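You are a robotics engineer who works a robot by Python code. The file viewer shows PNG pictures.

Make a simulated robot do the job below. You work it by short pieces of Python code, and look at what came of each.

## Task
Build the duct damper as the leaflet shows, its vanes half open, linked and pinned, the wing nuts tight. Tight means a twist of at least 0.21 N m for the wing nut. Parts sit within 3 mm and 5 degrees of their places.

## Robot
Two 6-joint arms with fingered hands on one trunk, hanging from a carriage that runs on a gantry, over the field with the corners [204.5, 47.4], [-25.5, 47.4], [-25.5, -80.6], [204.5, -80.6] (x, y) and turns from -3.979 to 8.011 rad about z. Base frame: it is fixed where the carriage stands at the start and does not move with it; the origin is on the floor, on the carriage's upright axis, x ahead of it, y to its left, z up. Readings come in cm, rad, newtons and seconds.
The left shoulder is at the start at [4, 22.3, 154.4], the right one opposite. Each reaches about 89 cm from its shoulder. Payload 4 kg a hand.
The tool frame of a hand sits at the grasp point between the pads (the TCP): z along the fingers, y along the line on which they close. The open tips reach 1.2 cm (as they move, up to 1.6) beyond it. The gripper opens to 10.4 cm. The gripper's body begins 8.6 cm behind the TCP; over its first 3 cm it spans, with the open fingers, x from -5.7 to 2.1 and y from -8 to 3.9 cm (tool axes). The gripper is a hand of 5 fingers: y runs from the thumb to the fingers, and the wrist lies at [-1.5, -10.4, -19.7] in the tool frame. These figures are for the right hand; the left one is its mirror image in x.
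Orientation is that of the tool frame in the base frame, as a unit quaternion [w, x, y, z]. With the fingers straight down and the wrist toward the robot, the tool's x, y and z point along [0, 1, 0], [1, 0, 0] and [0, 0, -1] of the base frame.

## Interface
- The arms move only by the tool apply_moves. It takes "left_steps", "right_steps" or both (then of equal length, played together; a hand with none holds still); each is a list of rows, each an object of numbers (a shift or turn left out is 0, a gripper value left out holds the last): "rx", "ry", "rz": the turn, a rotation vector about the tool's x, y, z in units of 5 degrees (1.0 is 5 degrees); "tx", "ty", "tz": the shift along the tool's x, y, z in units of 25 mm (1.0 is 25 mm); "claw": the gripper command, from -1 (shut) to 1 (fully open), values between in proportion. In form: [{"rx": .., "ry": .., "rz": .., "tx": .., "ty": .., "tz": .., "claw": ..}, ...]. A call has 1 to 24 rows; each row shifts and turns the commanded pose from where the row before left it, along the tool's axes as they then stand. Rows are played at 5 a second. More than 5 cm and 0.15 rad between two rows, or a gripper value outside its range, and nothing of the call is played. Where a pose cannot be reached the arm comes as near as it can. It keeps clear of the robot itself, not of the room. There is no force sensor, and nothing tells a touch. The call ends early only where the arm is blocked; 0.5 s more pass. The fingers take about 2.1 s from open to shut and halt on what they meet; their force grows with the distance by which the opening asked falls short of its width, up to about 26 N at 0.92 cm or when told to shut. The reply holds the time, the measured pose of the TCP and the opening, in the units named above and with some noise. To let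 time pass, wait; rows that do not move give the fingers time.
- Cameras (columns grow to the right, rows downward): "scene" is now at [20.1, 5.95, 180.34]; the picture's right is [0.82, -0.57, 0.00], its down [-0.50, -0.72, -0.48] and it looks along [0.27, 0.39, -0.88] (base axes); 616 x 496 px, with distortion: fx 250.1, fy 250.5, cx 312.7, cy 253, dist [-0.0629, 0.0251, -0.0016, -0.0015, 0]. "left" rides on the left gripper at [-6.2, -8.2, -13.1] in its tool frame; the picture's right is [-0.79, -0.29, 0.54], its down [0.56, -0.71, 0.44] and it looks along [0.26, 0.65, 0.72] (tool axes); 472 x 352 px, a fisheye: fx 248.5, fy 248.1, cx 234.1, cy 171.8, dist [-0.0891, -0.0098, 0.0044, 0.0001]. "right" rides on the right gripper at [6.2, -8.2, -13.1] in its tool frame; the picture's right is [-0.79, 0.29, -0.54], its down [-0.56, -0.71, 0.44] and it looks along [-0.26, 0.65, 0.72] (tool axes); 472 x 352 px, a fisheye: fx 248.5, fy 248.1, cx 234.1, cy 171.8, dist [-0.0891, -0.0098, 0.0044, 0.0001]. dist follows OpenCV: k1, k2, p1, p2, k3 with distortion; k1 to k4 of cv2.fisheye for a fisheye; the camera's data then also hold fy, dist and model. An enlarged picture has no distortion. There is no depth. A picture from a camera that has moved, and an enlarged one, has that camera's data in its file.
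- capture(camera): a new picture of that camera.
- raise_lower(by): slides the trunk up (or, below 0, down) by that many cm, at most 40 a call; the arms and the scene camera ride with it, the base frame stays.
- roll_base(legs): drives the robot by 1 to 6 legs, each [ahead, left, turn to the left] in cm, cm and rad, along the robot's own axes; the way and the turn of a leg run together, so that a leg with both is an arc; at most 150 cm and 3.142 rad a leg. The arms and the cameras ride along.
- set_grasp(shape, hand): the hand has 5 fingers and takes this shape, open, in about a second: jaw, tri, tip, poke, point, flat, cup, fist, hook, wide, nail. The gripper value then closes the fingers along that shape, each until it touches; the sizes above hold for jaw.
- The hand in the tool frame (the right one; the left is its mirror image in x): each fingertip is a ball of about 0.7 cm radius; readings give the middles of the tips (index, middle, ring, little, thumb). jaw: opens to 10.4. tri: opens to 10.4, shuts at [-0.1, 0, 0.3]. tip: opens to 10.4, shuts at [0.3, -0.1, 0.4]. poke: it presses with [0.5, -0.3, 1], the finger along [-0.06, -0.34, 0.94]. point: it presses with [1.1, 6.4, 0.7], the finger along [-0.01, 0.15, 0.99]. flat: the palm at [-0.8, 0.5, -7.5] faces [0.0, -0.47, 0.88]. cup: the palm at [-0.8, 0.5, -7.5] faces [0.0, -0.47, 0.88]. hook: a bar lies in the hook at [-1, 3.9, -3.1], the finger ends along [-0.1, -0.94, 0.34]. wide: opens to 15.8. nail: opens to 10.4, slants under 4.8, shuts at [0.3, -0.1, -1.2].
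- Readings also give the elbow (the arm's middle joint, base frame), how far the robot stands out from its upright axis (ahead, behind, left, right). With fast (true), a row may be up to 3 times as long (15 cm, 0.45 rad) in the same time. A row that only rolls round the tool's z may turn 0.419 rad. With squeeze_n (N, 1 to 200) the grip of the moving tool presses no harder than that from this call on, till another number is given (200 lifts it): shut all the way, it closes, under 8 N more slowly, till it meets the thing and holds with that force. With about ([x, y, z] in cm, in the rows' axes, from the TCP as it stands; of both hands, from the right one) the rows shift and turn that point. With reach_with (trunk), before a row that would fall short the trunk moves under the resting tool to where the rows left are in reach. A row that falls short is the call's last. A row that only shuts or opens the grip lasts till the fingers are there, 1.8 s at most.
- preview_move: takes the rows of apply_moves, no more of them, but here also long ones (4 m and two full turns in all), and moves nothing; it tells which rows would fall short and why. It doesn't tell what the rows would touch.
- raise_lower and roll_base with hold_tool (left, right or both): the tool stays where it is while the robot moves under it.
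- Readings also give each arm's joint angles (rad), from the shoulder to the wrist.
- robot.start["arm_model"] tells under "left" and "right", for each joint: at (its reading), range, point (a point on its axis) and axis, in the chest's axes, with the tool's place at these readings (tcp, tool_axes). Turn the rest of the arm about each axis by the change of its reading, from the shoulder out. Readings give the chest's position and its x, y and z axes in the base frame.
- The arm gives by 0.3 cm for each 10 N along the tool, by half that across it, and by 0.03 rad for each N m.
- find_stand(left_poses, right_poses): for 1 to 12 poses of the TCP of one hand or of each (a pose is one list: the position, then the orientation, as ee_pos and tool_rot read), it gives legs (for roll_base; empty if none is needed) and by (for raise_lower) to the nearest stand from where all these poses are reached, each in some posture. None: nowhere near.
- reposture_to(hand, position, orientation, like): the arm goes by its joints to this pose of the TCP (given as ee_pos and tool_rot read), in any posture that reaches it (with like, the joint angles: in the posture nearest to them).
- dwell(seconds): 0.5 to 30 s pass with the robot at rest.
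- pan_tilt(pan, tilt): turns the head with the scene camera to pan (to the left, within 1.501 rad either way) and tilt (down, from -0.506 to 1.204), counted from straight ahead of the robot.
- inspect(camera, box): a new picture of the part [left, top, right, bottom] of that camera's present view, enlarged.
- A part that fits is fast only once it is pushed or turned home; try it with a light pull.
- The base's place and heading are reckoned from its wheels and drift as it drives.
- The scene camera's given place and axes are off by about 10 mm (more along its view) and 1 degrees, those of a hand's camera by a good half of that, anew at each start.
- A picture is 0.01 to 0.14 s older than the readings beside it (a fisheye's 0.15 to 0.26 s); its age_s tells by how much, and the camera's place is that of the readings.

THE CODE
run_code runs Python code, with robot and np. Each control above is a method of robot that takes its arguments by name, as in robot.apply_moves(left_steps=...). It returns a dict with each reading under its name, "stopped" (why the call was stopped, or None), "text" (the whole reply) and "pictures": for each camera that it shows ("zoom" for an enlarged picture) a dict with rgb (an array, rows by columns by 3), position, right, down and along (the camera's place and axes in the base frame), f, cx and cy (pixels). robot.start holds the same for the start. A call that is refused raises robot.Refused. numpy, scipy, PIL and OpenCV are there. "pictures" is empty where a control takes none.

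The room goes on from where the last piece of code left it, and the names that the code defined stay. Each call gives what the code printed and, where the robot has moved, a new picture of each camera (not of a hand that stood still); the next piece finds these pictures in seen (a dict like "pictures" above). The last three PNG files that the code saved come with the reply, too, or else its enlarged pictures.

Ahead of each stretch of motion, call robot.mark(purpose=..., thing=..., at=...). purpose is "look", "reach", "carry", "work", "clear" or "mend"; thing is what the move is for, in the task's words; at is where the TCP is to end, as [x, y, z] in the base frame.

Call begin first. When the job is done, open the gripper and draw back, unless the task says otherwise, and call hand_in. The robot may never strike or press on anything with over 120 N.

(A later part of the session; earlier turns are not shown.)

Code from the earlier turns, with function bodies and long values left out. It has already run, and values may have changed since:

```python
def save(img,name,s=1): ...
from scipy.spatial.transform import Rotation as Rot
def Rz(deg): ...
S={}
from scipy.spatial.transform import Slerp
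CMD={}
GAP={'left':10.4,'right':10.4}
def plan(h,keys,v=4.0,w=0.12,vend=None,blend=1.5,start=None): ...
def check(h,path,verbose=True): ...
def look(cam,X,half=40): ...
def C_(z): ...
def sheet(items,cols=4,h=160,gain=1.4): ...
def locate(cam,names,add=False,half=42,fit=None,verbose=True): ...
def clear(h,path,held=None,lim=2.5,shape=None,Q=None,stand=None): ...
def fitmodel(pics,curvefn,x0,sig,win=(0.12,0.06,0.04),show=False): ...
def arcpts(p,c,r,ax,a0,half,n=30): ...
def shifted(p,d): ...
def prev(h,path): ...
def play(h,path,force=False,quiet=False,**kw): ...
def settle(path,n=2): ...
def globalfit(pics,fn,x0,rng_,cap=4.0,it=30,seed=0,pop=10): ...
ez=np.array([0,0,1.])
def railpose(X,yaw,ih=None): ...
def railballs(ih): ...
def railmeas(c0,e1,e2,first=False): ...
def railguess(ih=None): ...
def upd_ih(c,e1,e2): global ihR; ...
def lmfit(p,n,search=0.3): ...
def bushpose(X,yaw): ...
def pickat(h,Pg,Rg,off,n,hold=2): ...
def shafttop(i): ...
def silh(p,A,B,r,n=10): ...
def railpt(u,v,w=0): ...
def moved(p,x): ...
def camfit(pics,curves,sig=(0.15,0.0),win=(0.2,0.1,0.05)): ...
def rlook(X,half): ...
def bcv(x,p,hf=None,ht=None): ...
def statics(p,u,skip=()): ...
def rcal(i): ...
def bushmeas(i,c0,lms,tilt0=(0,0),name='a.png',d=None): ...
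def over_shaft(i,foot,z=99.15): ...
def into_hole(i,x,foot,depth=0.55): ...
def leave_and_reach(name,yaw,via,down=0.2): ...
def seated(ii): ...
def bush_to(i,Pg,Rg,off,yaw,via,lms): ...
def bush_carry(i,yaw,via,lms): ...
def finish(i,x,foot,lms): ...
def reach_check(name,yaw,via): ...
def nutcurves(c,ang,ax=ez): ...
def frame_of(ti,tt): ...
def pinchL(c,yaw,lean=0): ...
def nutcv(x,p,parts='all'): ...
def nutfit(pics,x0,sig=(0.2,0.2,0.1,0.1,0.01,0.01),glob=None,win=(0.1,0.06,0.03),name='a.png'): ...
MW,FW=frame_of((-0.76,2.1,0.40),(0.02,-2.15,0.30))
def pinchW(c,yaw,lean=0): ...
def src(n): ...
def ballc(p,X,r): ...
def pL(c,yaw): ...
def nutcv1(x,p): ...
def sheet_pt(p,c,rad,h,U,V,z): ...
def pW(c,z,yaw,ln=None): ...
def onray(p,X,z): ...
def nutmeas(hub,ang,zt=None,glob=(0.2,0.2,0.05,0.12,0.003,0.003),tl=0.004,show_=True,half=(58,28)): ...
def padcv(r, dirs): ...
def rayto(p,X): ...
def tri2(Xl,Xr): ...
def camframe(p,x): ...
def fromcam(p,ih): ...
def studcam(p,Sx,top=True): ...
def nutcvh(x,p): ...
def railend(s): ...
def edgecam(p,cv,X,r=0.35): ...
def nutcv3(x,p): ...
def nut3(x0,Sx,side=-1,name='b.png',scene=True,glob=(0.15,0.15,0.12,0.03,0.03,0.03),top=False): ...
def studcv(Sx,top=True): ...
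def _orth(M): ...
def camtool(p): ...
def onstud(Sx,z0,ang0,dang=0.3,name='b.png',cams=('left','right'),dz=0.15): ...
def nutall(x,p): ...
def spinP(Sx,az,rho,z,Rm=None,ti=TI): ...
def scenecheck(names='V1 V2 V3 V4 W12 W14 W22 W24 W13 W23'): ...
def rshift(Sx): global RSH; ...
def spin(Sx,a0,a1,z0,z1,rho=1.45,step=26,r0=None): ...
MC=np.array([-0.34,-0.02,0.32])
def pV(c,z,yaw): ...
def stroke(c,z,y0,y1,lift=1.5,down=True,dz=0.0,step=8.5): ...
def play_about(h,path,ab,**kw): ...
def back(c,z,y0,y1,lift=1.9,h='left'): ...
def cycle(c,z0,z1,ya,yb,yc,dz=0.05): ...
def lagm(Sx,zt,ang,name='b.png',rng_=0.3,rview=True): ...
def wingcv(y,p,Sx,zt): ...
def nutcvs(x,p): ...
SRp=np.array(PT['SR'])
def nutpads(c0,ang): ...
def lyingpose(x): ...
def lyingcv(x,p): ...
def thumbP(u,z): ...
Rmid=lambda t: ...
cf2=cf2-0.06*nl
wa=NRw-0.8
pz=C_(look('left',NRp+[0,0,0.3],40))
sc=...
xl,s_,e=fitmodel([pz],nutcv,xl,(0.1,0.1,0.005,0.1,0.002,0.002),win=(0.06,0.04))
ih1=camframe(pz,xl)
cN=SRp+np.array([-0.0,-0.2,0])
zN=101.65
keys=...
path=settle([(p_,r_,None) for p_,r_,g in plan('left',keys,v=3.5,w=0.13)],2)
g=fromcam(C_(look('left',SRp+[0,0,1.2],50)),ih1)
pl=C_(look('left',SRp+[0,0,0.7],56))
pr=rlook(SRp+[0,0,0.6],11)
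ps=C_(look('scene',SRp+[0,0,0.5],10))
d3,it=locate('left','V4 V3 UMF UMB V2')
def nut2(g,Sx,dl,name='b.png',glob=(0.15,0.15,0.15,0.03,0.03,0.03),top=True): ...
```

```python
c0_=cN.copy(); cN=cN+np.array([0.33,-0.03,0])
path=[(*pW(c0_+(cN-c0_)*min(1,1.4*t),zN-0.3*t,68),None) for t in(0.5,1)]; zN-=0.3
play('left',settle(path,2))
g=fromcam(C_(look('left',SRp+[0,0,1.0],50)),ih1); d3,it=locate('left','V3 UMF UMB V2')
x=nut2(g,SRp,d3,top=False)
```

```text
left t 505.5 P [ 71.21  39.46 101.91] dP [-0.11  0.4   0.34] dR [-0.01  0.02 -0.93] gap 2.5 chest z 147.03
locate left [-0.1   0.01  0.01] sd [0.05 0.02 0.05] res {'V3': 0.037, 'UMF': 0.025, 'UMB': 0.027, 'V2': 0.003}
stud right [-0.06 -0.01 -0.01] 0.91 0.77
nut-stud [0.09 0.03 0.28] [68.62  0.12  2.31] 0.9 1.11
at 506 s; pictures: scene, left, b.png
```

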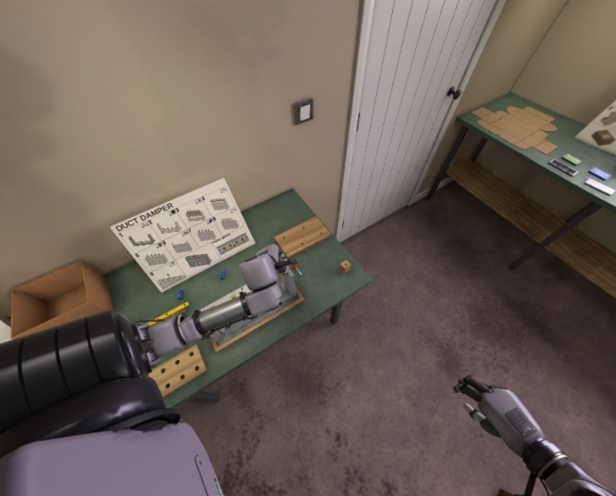

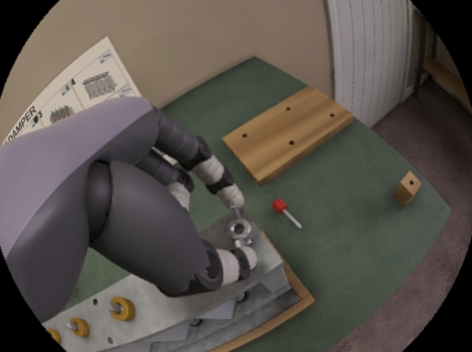

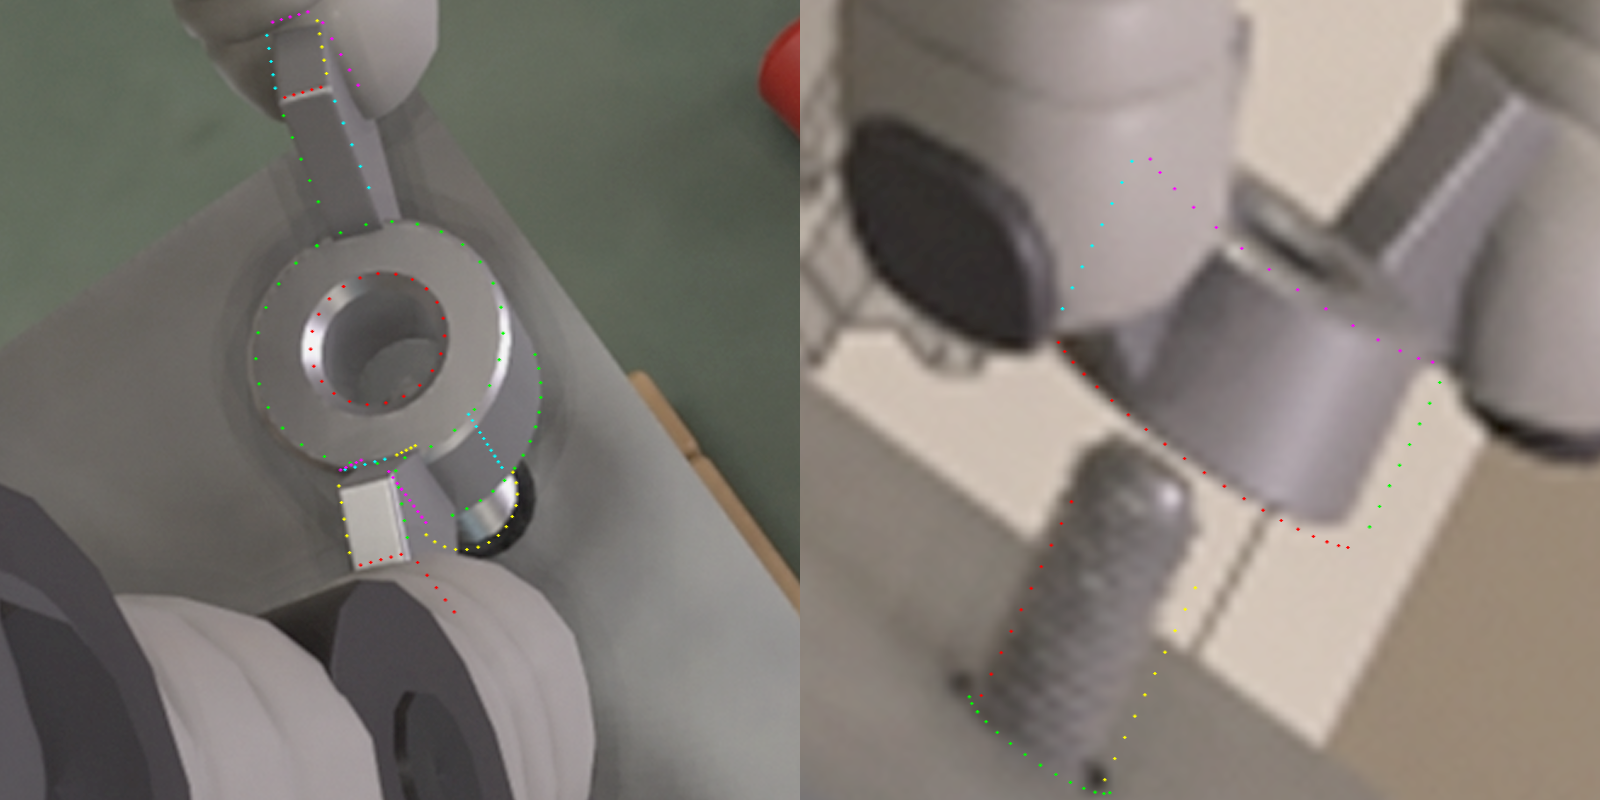

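```python
cN=cN+np.array([-0.05,-0.03,0])
path=[(*pW(cN,zN-0.75*t,68),None) for t in(0.2,0.45,0.72,1)]; zN-=0.75
play('left',settle(path,1))
g=fromcam(C_(look('left',SRp+[0,0,0.5],50)),ih1); d3,it=locate('left','V3 UMF UMB V2')
x=nut2(g,SRp,d3,top=False)
```

```text
left t 506.8 P [ 71.16  39.32 101.1 ] dP [-0.11  0.29  0.28] dR [-0.01  0.02 -0.93] gap 2.5 chest z 147.03
locate left [-0.08  0.03  0.04] sd [0.05 0.02 0.05] res {'V3': 0.036, 'UMF': 0.019, 'UMB': 0.034, 'V2': 0.008}
stud right [-0.06 -0.01 -0.01] 0.91 0.33
nut-stud [ 0.02 -0.04 -0.49] [68.17  1.16 -0.89] 0.92 0.98
at 507 s; pictures: scene, left, b.png
```

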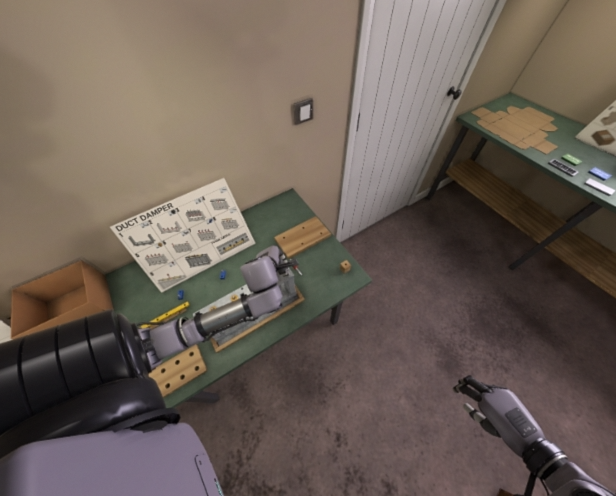

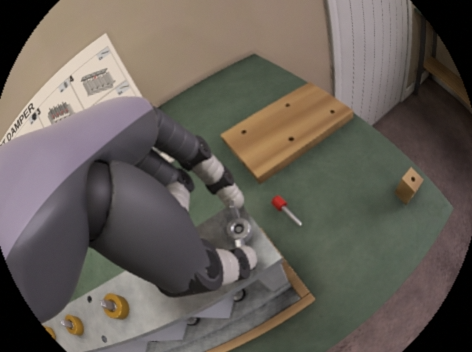

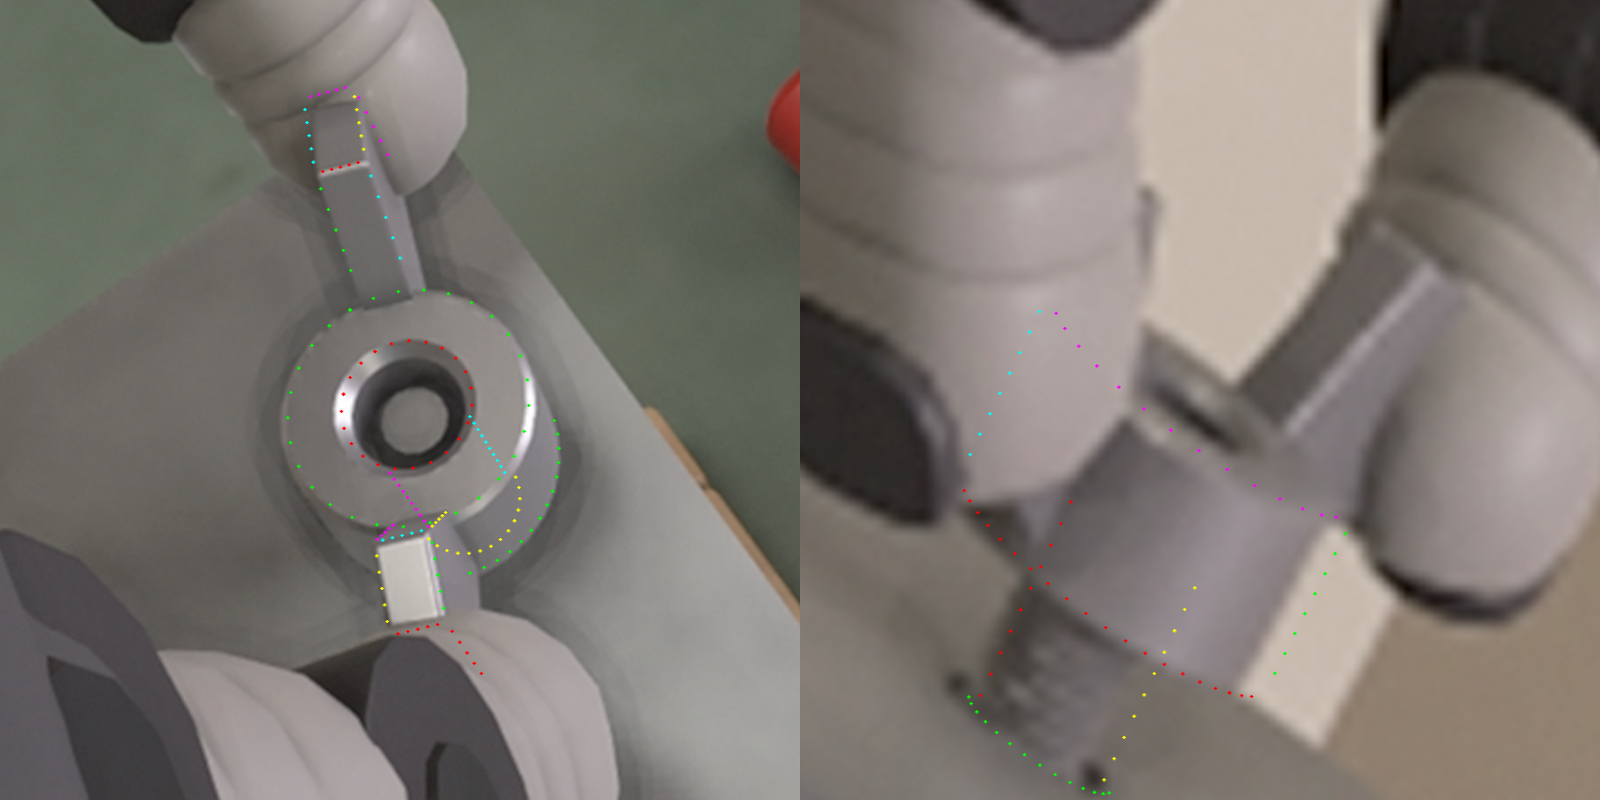

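```python
path=[(*pW(cN,zN-0.3,68),None),(*pW(cN,zN-0.55,68),None),(*pW(cN,zN-0.57,66),None)]+[(*pW(cN,zN-0.58,y),None) for y in(60,53,46,41,39)]; zN-=0.58
robot.mark(purpose='work',thing='wing nut (right): start it on the thread',at=[float(v) for v in path[-1][0]])
play('left',settle(path,1)); print(S['left_fingertips'])
pl=C_(look('left',SRp,46)); pr=rlook(SRp,11)
y,sc=globalfit([pl],lambda y,p:nutcv(np.r_[y[0],y[1],100.13,y[2],0,0],p),np.r_[SRp[:2],np.radians(42)],np.array([0.3,0.3,0.3]),it=40,pop=15); print(y[:2],np.degrees(y[2]),sc)
save(sheet([(pl,[X for X,_ in nutcv(np.r_[y[0],y[1],100.13,y[2],0,0],pl)],SRp,2.5),(pr,[],SRp,2.2)],2,380,1.5),'b.png')
```

```text
left t 509.1 P [ 71.3   39.48 100.53] dP [-0.08  0.25  0.29] dR [-0.36  0.13 -0.57] gap 1.63 chest z 147.03
[[-0.64, 1.25, 0.33], [0.99, -0.31, -5.62], [2.69, -0.49, -6.39], [4.31, -0.7, -6.94], [0.09, -1.35, 0.25]]
[71.58 39.13] 55.92706113821005 0.6969628725500976
at 509 s; pictures: scene, left, b.png
```

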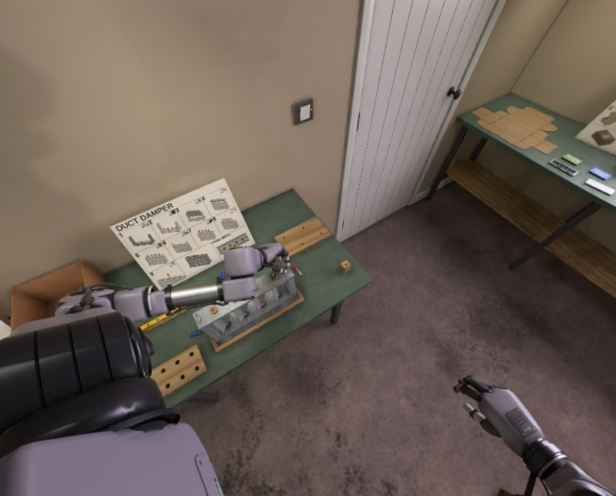

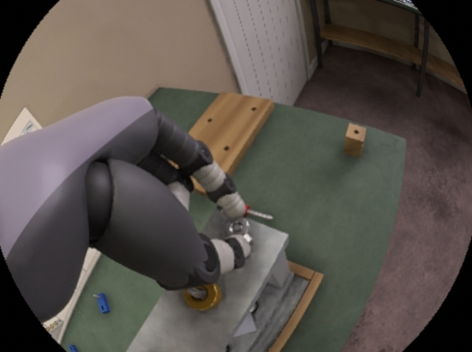

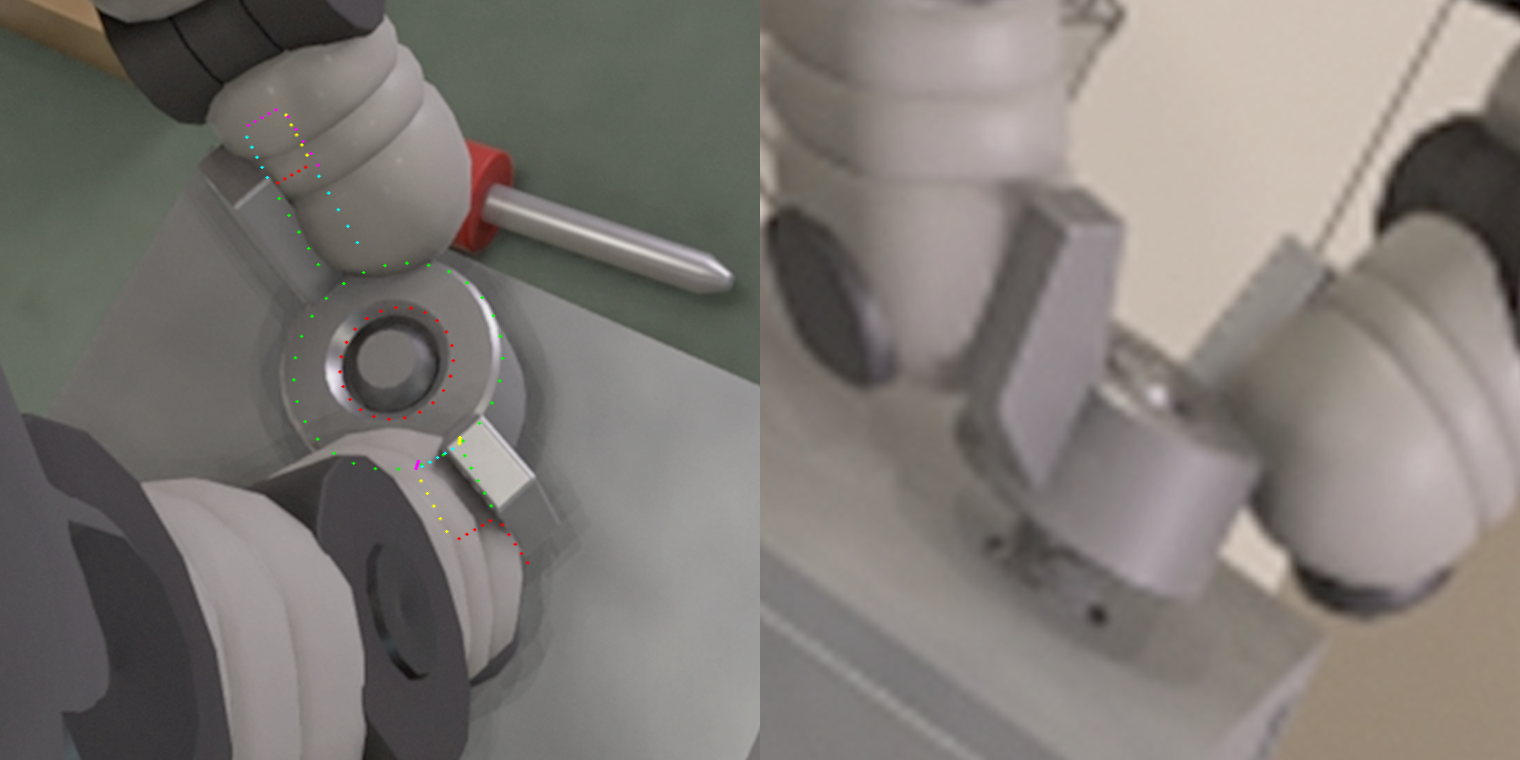

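```python
cS=SRp+np.array([0.17,-0.27,0]); zw=100.1
Ps,Rs=CMD['left']; cs=Ps+Rs@MC; path=[]
ys=np.r_[35,np.arange(27.5,-111,-8.1),-113,-115]
for y in ys:
    t=min(1,(39-y)/130); Pv,Rv=pV(cs+(np.r_[cS[:2],zw]-cs)*t,cs[2]+(zw-cs[2])*t,y)
    Rl=Rz(y-39)@Rs; Rm=Slerp([0,1],Rot.from_matrix([Rl,Rv]))(t).as_matrix(); c=Pv+Rv@MC; path.append((c-Rm@MC,Rm,None))
print(max(np.linalg.norm(Rot.from_matrix(a[1].T@b[1]).as_rotvec()) for a,b in zip([CMD['left']]+path[:-1],path)),check('left',path)); print(prev('left',path)); clear('left',path,lim=0.6)
```

```text
rows 21 err 0.01 margins [0.55 0.93 0.48 1.3  0.2  1.28] min|q6| 0.57 max dq [0.07 0.07 0.04 0.18 0.14 0.25] end q [ 0.13  0.77  1.54  1.41 -1.81 -1.72]
0.1413716694115408 True
['every row is in reach']
clear {'fingers-postR': (0.5, 20), 'fingers-toprail': (0.4, 0), 'fingers-studR': (-0.2, 0), 'thumb-postR': (0.4, 2), 'thumb-toprail': (0.3, 0), 'thumb-studR': (-0.8, 9)}
at 509 s; pictures: scene
```

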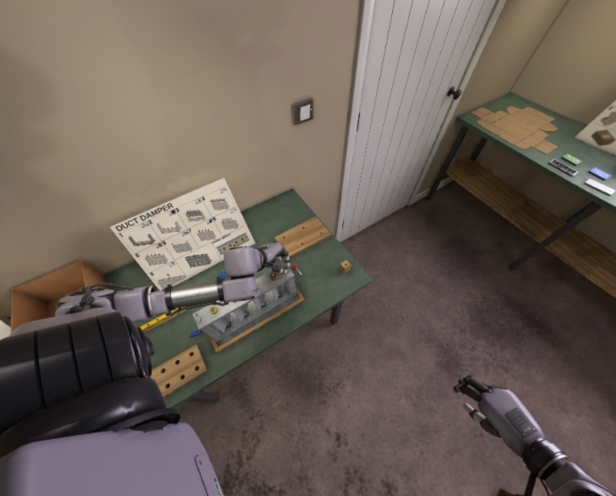

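```python
robot.mark(purpose='work',thing='wing nut (right): screw it down',at=[float(v) for v in path[-1][0]])
play('left',settle(path,1)); print(S['left_fingertips'])
def nutR(Sx,zt,ang,rng_=1.0,name='b.png'):
    pl=C_(look('left',Sx,46)); pr=rlook(Sx,11); f=lambda y,p:nutcv(np.r_[y[0],y[1],zt,y[2],0,0],p)[1:]
    y,sc=max([globalfit([pl],f,np.r_[Sx[:2],np.radians(ang)],np.array([0.3,0.3,rng_]),it=40,pop=15,seed=s) for s in(0,1,2)],key=lambda t:t[1])
    T_,R_t=camtool(pl); T_=T_+np.r_[Sx[:2]-y[:2],0]; tp=T_+np.array(S['left_fingertips'])[[0,4]]@R_t.T-np.r_[Sx[:2],zt]
    print('wing',np.degrees(y[2]).round(1),round(sc,2),'true-cmd',T_-CMD['left'][0],'pads',tp.round(2).tolist(),'mid',tp.mean(0))
    save(sheet([(pl,[X for X,_ in f(y,pl)],Sx,2.5),(pr,[],Sx,2.2)],2,380,1.5),name); return np.degrees(y[2])
w=nutR(SRp,100.1,-120,1.0)
```

```text
left t 514.0 P [ 71.89  39.05 100.58] dP [-0.04  0.24  0.16] dR [-0.34  0.03 -0.71] gap 1.32 chest z 147.03
[[-0.65, 1.13, 0.43], [0.95, -0.29, -5.5], [2.66, -0.56, -6.19], [4.27, -0.8, -6.89], [0.04, -1.44, 0.29]]
wing -153.2 0.63 true-cmd [-0.15  0.29  0.34] pads [[-0.52, -1.05, 0.24], [0.68, 1.33, 0.36]] mid [0.08 0.14 0.3 ]
at 514 s; pictures: scene, left, b.png
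```

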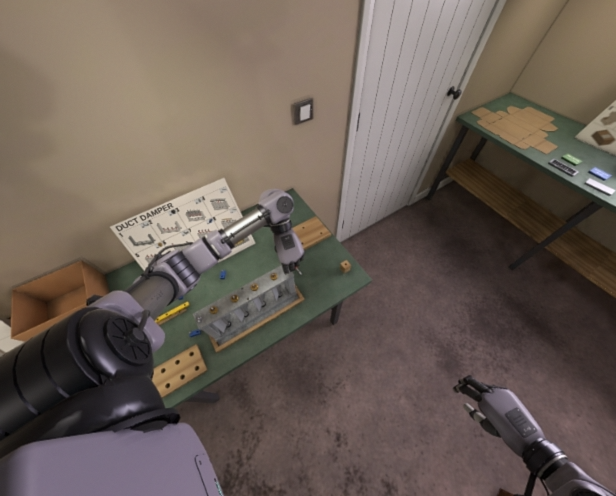

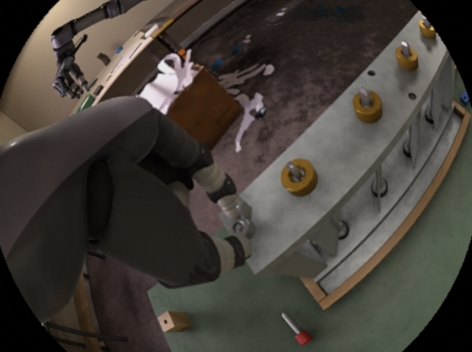

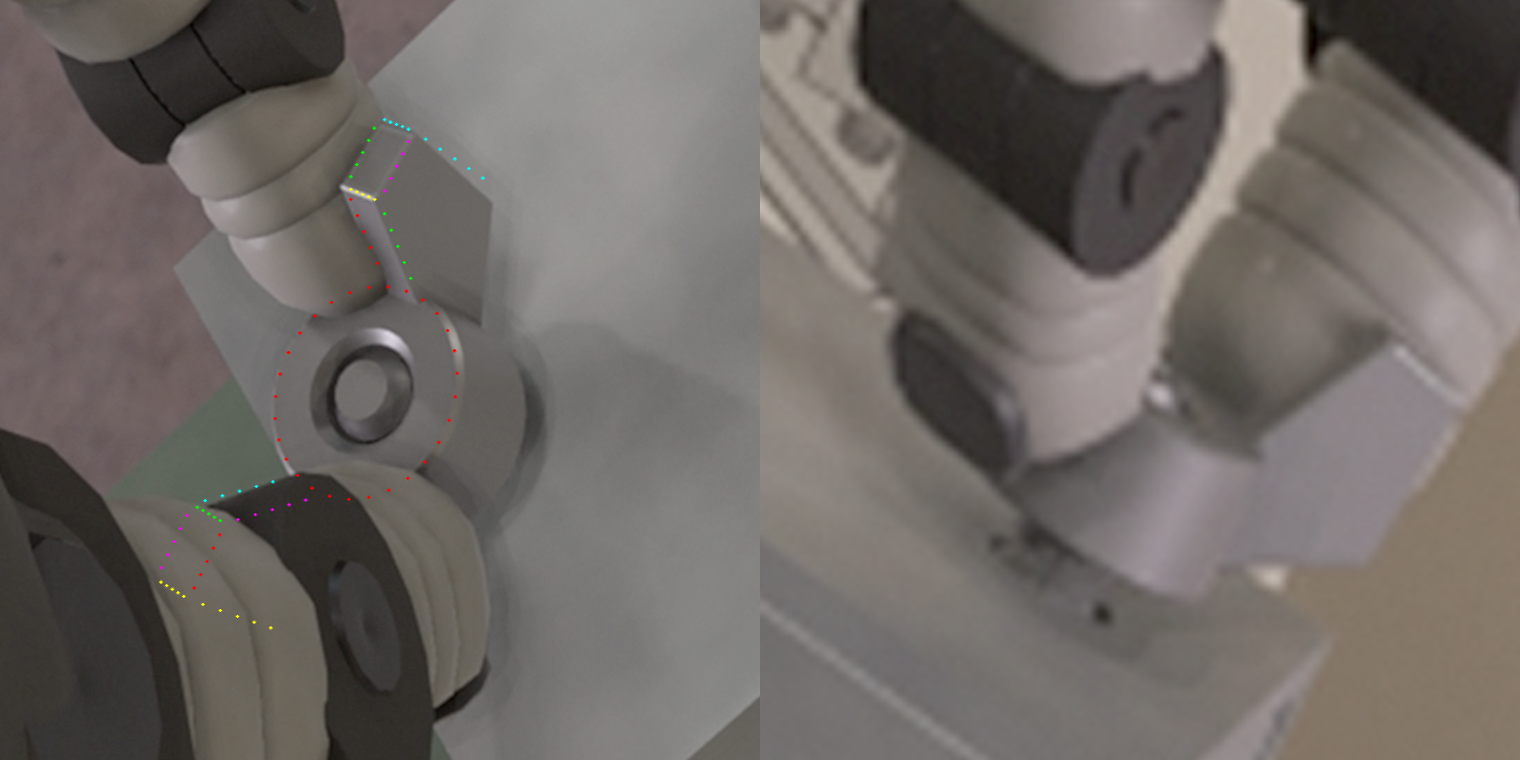

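```python
def cycle(c,z0,z1,ya,yb,yc,gap=None,step=10.5,**kw):
    pb=back(c,z0,ya,yb)
    if gap is not None: pb=[(*pV(c,z0+0.1,ya+1),gap)]+pb
    pp=[(*pV(c,z1+0.85,yb),None),(*pV(c,z1,yb-1),None)]
    n=int(np.ceil((yb-5-yc-4)/step)); ys=[yb-5]+list(np.linspace(yb-5,yc+4,n+1)[1:])+[yc]
    play_about('left',pb+pp,MC,**kw)
    if gap is not None: GAP['left']=gap
    play_about('left',[(*pV(c,z1,y),None) for y in ys],MC)
def rheight(Sx,z0):
    "height of the hub's base from the right camera, against the rail's edges"
    pr=rlook(Sx-[0,0,0.4],11); s=np.sign(Sx[0]-56)
    def f(x,p):
        o=[(np.linspace(railpt(16.3*s,-2.82),railpt(13.8*s,-2.82),12)-[x[0],0,x[1]],0),(np.linspace(railpt(16.55*s,-2.6),railpt(16.55*s,0),10)-[x[0],0,x[1]],0)]
        c=np.r_[Sx[0]-x[0],Sx[1],x[2]-x[1]]; return o+[(arcpts(p,c-0.88*ez,0.73,ez,15,50,20),0)]
    x,sc=globalfit([pr],f,np.r_[0,0,z0],np.array([0.2,0.12,0.08])); x,s_,e=fitmodel([pr],f,x,(0.1,0.1,0.05),win=(0.05,0.03))
    print('camera',x[:2].round(3),'gap',(x[2]-0.9-98.84).round(3),round(sc,2)); return (pr,[X for X,_ in f(x,pr)],Sx-[0,0,0.6],2.0)
cS=SRp+np.array([0.14,-0.29,0]); its=[rheight(SRp,100.12)]
zw=100.25; cycle(cS,100.12,zw,-115,78,-113,gap=1.5,squeeze_n=200); print(S['left_fingertips'])
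its.append(rheight(SRp,100.07)); w=nutR(SRp,100.07,-146,0.3,name='c.png'); save(sheet(its,2,330,1.5),'b.png')
```

```text
camera [-0.04 -0.03] gap 0.408 0.89
left t 517.7 P [ 71.1   39.26 100.84] dP [-0.13  0.37  0.27] dR [-0.34 -0.12 -0.54] gap 1.62 chest z 147.03
left t 522.1 P [ 71.77  39.06 100.79] dP [-0.13  0.25  0.22] dR [-0.45  0.15 -0.87] gap 1.59 chest z 147.03
[[-0.77, 1.42, 0.38], [1.0, -0.4, -4.67], [2.56, -0.77, -5.64], [4.12, -0.97, -6.19], [0.08, -1.64, 0.3]]
camera [-0.01 -0.07] gap 0.37 0.9
wing -143.4 0.67 true-cmd [-0.12  0.15  0.3 ] pads [[-0.65, -1.48, 0.43], [0.71, 1.39, 0.49]] mid [ 0.03 -0.05  0.46]
at 522 s; pictures: scene, c.png, b.png
```

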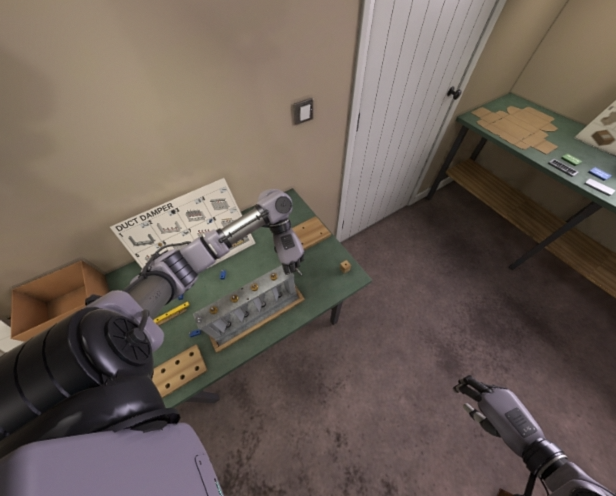

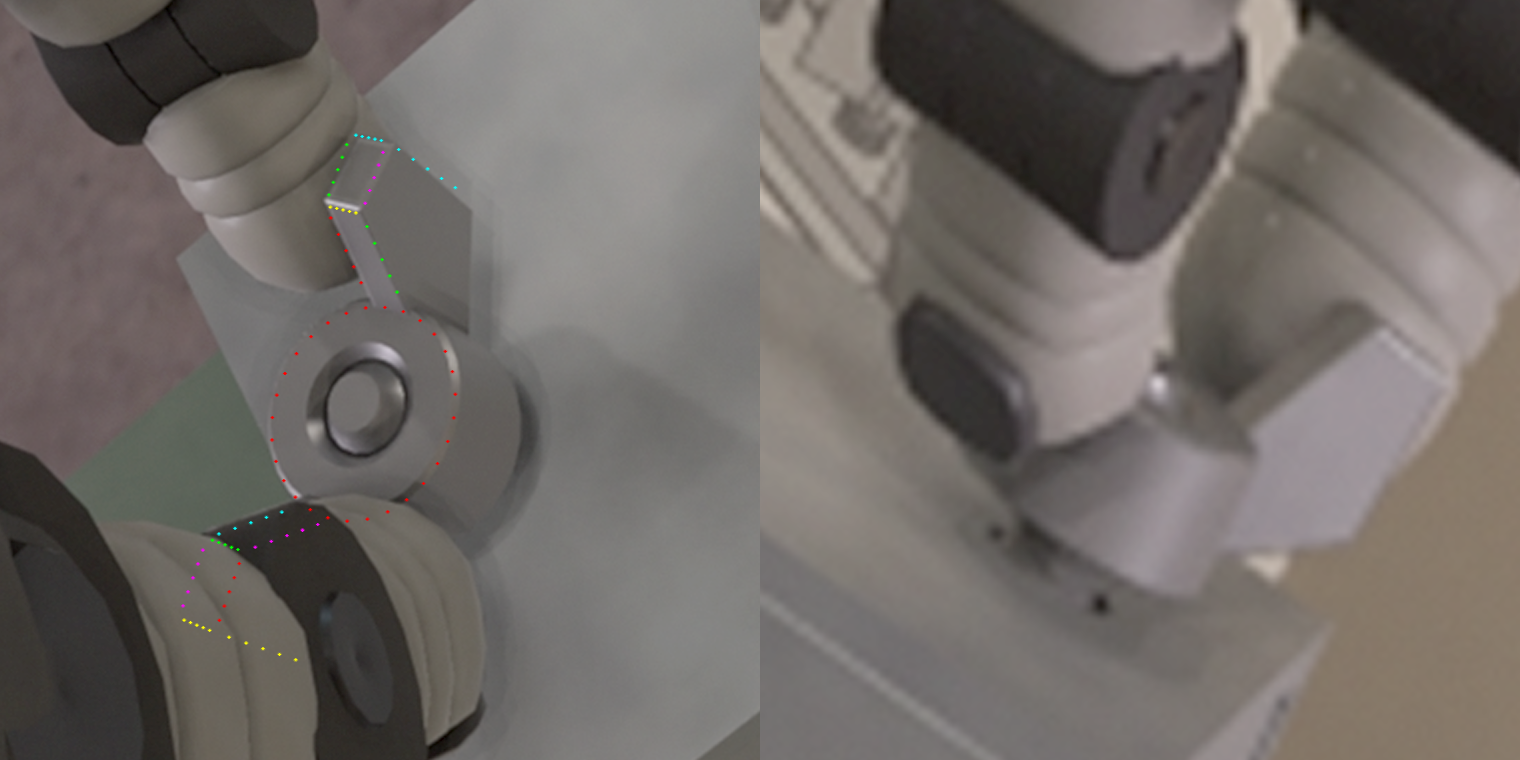

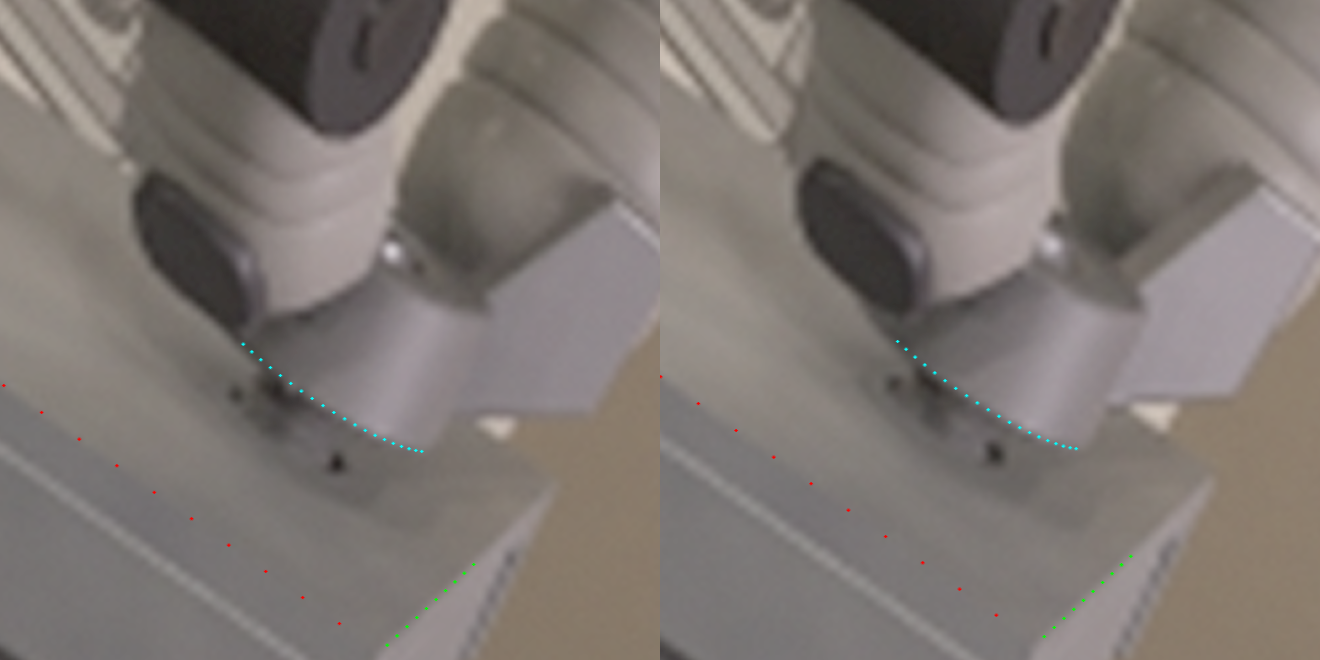

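```python
cS=SRp+np.array([0.13,-0.27,0]); its=[]
for k in range(3):
    cycle(cS,zw,zw-0.05,-113,80,-113); zw-=0.05
    its.append(rheight(SRp,100.11-0.05*(k+1)))
w=nutR(SRp,99.96,-144,0.3,name='c.png'); save(sheet(its,3,250,1.5),'b.png')
```

```text
left t 525.5 P [ 71.36  39.18 100.72] dP [0.14 0.28 0.2 ] dR [-0.23 -0.12 -0.71] gap 1.7 chest z 147.03
left t 529.9 P [ 71.78  38.82 100.73] dP [-0.11 -0.01  0.21] dR [-0.57  0.04 -0.64] gap 1.33 chest z 147.03
camera [-0.03 -0.07] gap 0.316 0.9
left t 533.4 P [ 71.13  39.17 100.72] dP [-0.09  0.27  0.25] dR [-0.34 -0.01 -0.59] gap 1.37 chest z 147.03
left t 537.9 P [ 71.76  39.08 100.68] dP [-0.13  0.25  0.21] dR [-0.45  0.15 -0.76] gap 1.48 chest z 147.03
camera [-0.04 -0.03] gap 0.262 0.89
left t 541.4 P [ 71.22  39.15 100.51] dP [0.   0.25 0.09] dR [-0.34 -0.01 -0.48] gap 1.53 chest z 147.03
left t 545.8 P [ 71.78  39.04 100.63] dP [-0.11  0.21  0.21] dR [-0.33  0.14 -0.52] gap 1.37 chest z 147.04
camera [-0.04 -0.06] gap 0.214 0.88
wing -147.4 0.69 true-cmd [-0.1   0.24  0.34] pads [[-0.6, -1.28, 0.38], [0.62, 1.31, 0.48]] mid [0.01 0.01 0.43]
at 546 s; pictures: scene, c.png, b.png
```

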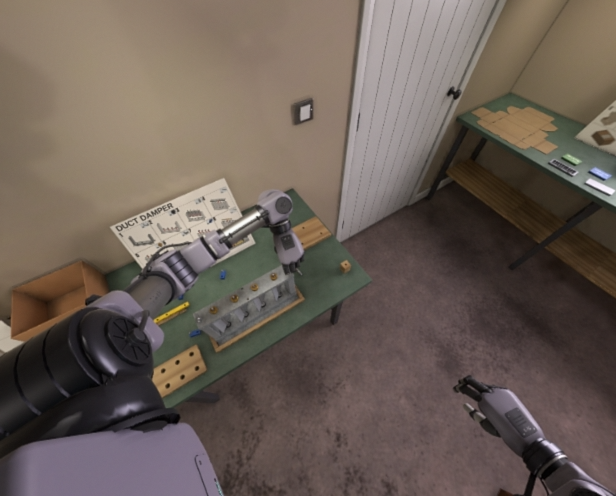

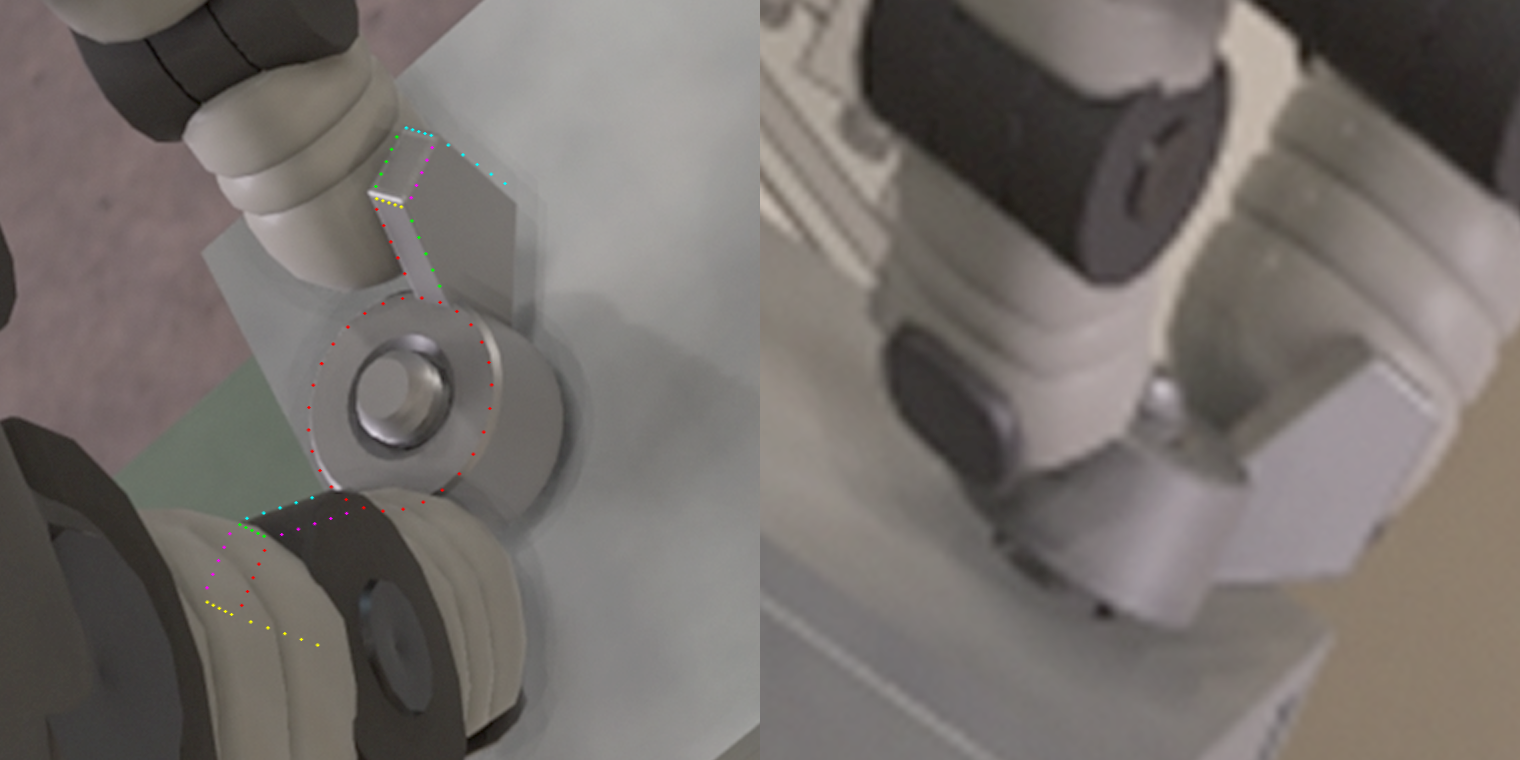

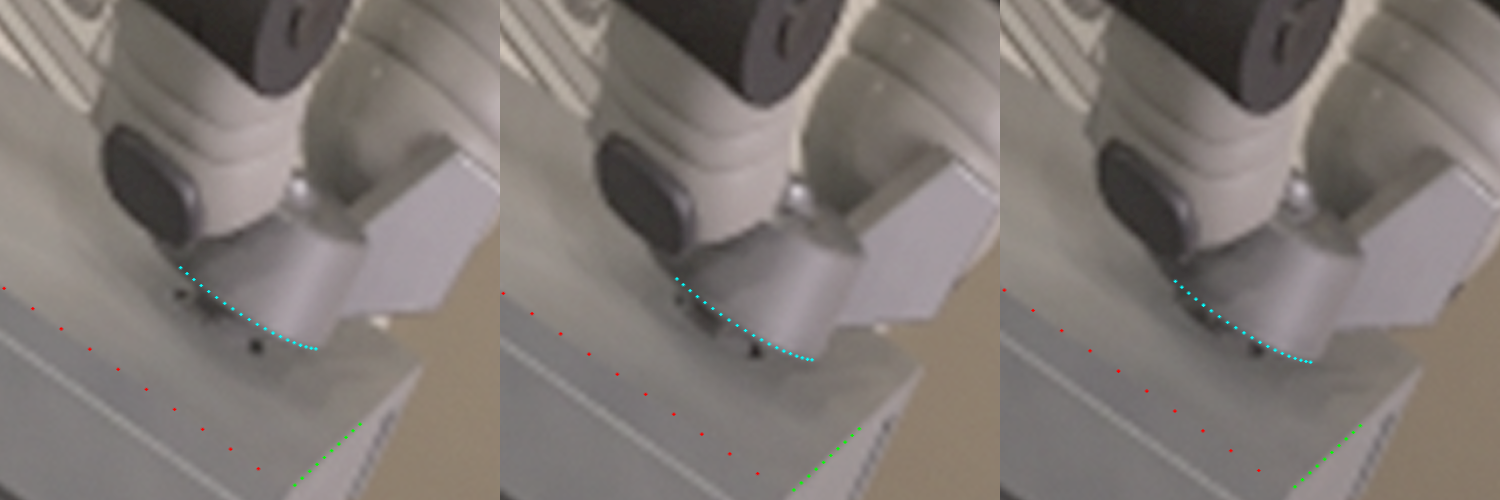

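```python
its=[]
for k in range(3):
    cycle(cS,zw,zw-0.05,-113,80,-113); zw-=0.05
    its.append(rheight(SRp,99.955-0.05*(k+1)))
w=lagm(SRp,99.8,-146,name='c.png'); save(sheet(its,3,250,1.5),'b.png'); print(zw)
```

```text
left t 549.3 P [ 71.04  39.22 100.52] dP [-0.18  0.32  0.15] dR [-0.34 -0.24 -0.48] gap 1.69 chest z 147.03
left t 553.7 P [ 71.72  39.18 100.67] dP [-0.17  0.35  0.3 ] dR [-0.22  0.13 -0.52] gap 1.51 chest z 147.03
camera [-0.03 -0.06] gap 0.167 0.89
left t 557.2 P [ 71.02  39.26 100.52] dP [-0.2   0.36  0.2 ] dR [-0.34 -0.01 -0.59] gap 1.25 chest z 147.03
left t 561.6 P [ 71.78  39.02 100.58] dP [-0.11  0.19  0.26] dR [-0.46  0.04 -0.29] gap 1.44 chest z 147.03
camera [-0.02 -0.07] gap 0.118 0.86
left t 565.1 P [ 71.11  39.13 100.51] dP [-0.11  0.23  0.24] dR [-0.23 -0.01 -0.48] gap 1.56 chest z 147.03
left t 569.7 P [ 71.8   39.02 100.61] dP [-0.09  0.19  0.34] dR [-0.12 -0.11 -0.52] gap 1.37 chest z 147.03
camera [-0.02 -0.02] gap 0.073 0.87
wing -144.4 hand -113.6 cmd -113.0 lag 31.4 pads [[1.18, 0.64], [-1.28, -0.87]] sum 1.52 z [0.46 0.62] 0.76 0.55 tips [-0.73, 1.32, 0.43] [-0.07, -1.49, 0.26]
99.95000000000002
at 570 s; pictures: scene, c.png, b.png
```

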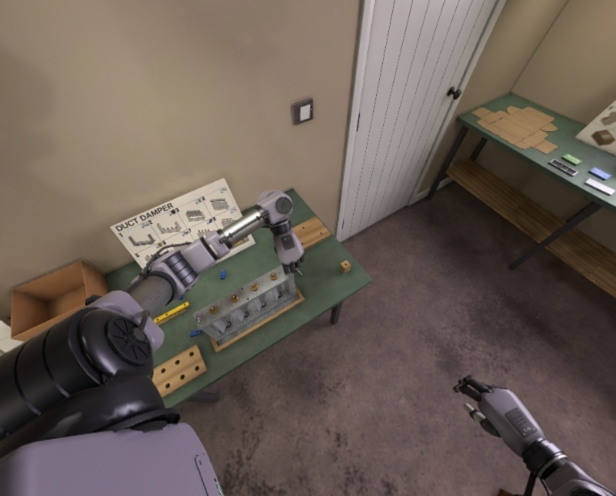

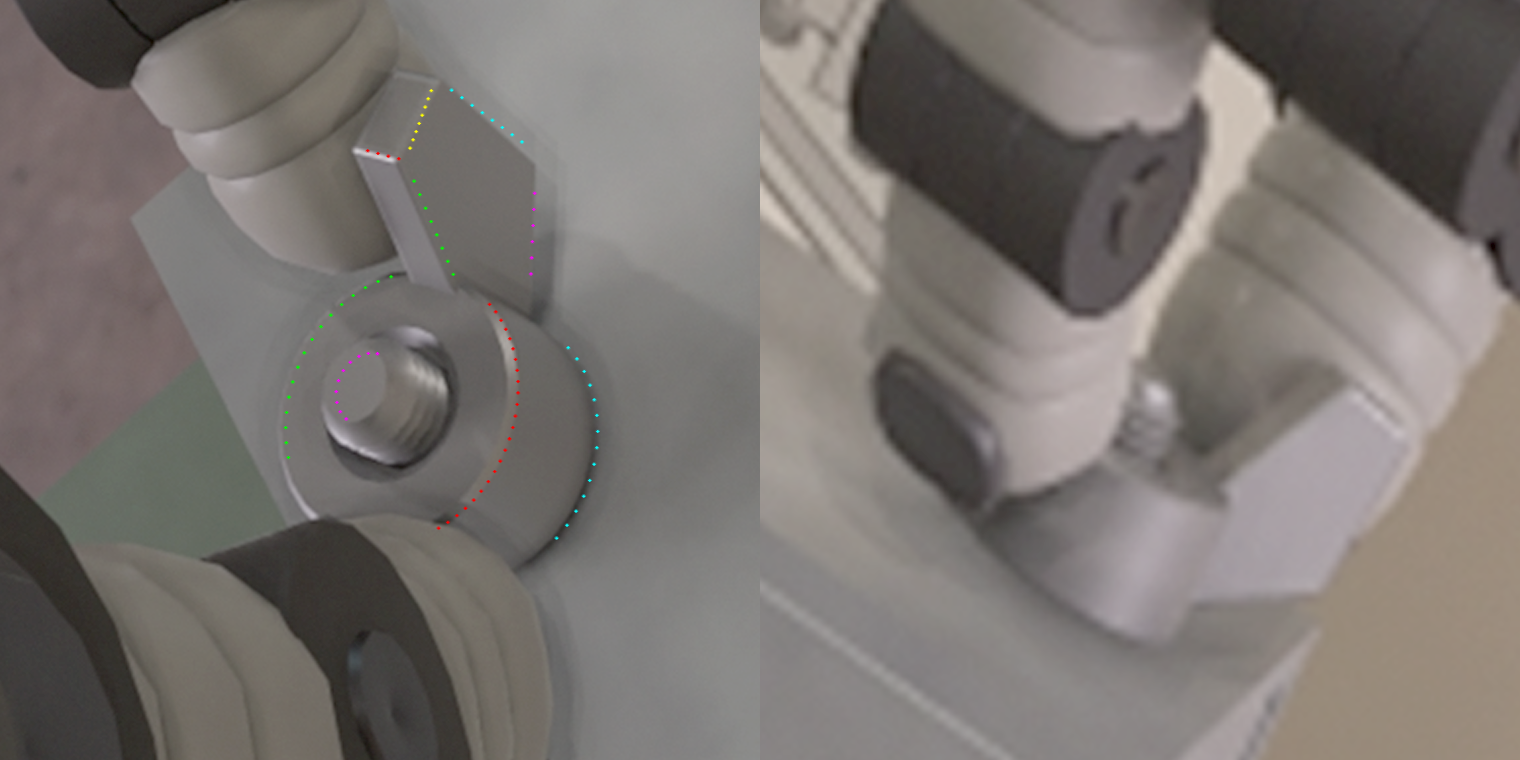

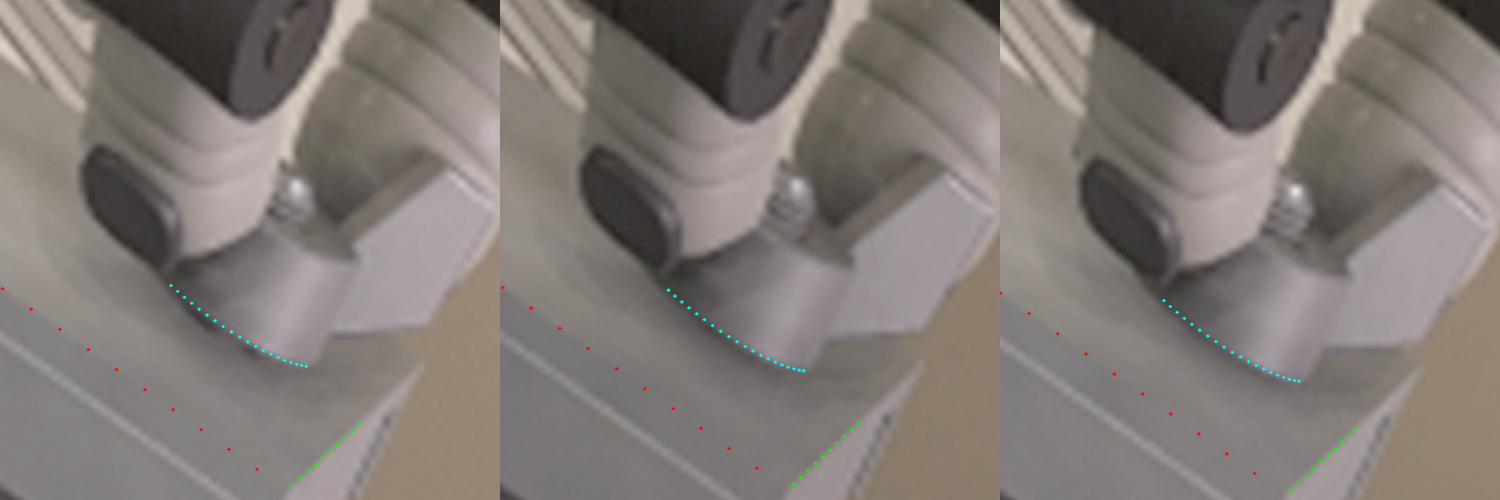

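```python
def cycle2(c,z0,z1,ya,yb,yc,gap=None,step=8.4):
    pb=back(c,z0,ya,yb)
    if gap is not None: pb[3]=(pb[3][0],pb[3][1],gap)
    pp=stroke(c,z1,yb,yc,step=step); play_about('left',pb+pp[:2],MC)
    if gap is not None: GAP['left']=gap
    play('left',pp[2:])
robot.mark(purpose='work',thing='wing nut (right): tighten',at=[float(v) for v in pV(cS,99.9,-60)[0]])
cycle2(cS,zw,99.92,-113,84,-113,gap=1.18); zw=99.92
its=[rheight(SRp,99.76)]; w=lagm(SRp,99.75,-146,name='c.png')
```

```text
left t 573.2 P [ 71.16  39.03 100.44] dP [-0.06  0.15  0.15] dR [-0.35  0.09 -0.46] gap 1.23 chest z 147.03
left t 579.2 P [ 71.8   39.06 100.54] dP [-0.09  0.23  0.3 ] dR [-0.48 -0.19 -0.76] gap 1.24 chest z 147.03
camera [-0.01 -0.02] gap -0.056 0.86
wing -141.2 hand -113.7 cmd -113.0 lag 28.2 pads [[1.01, 0.67], [-1.19, -0.69]] sum 1.36 z [0.51 0.55] 0.72 0.43 tips [-0.63, 1.17, 0.35] [-0.19, -1.38, 0.29]
at 579 s; pictures: scene, c.png
```

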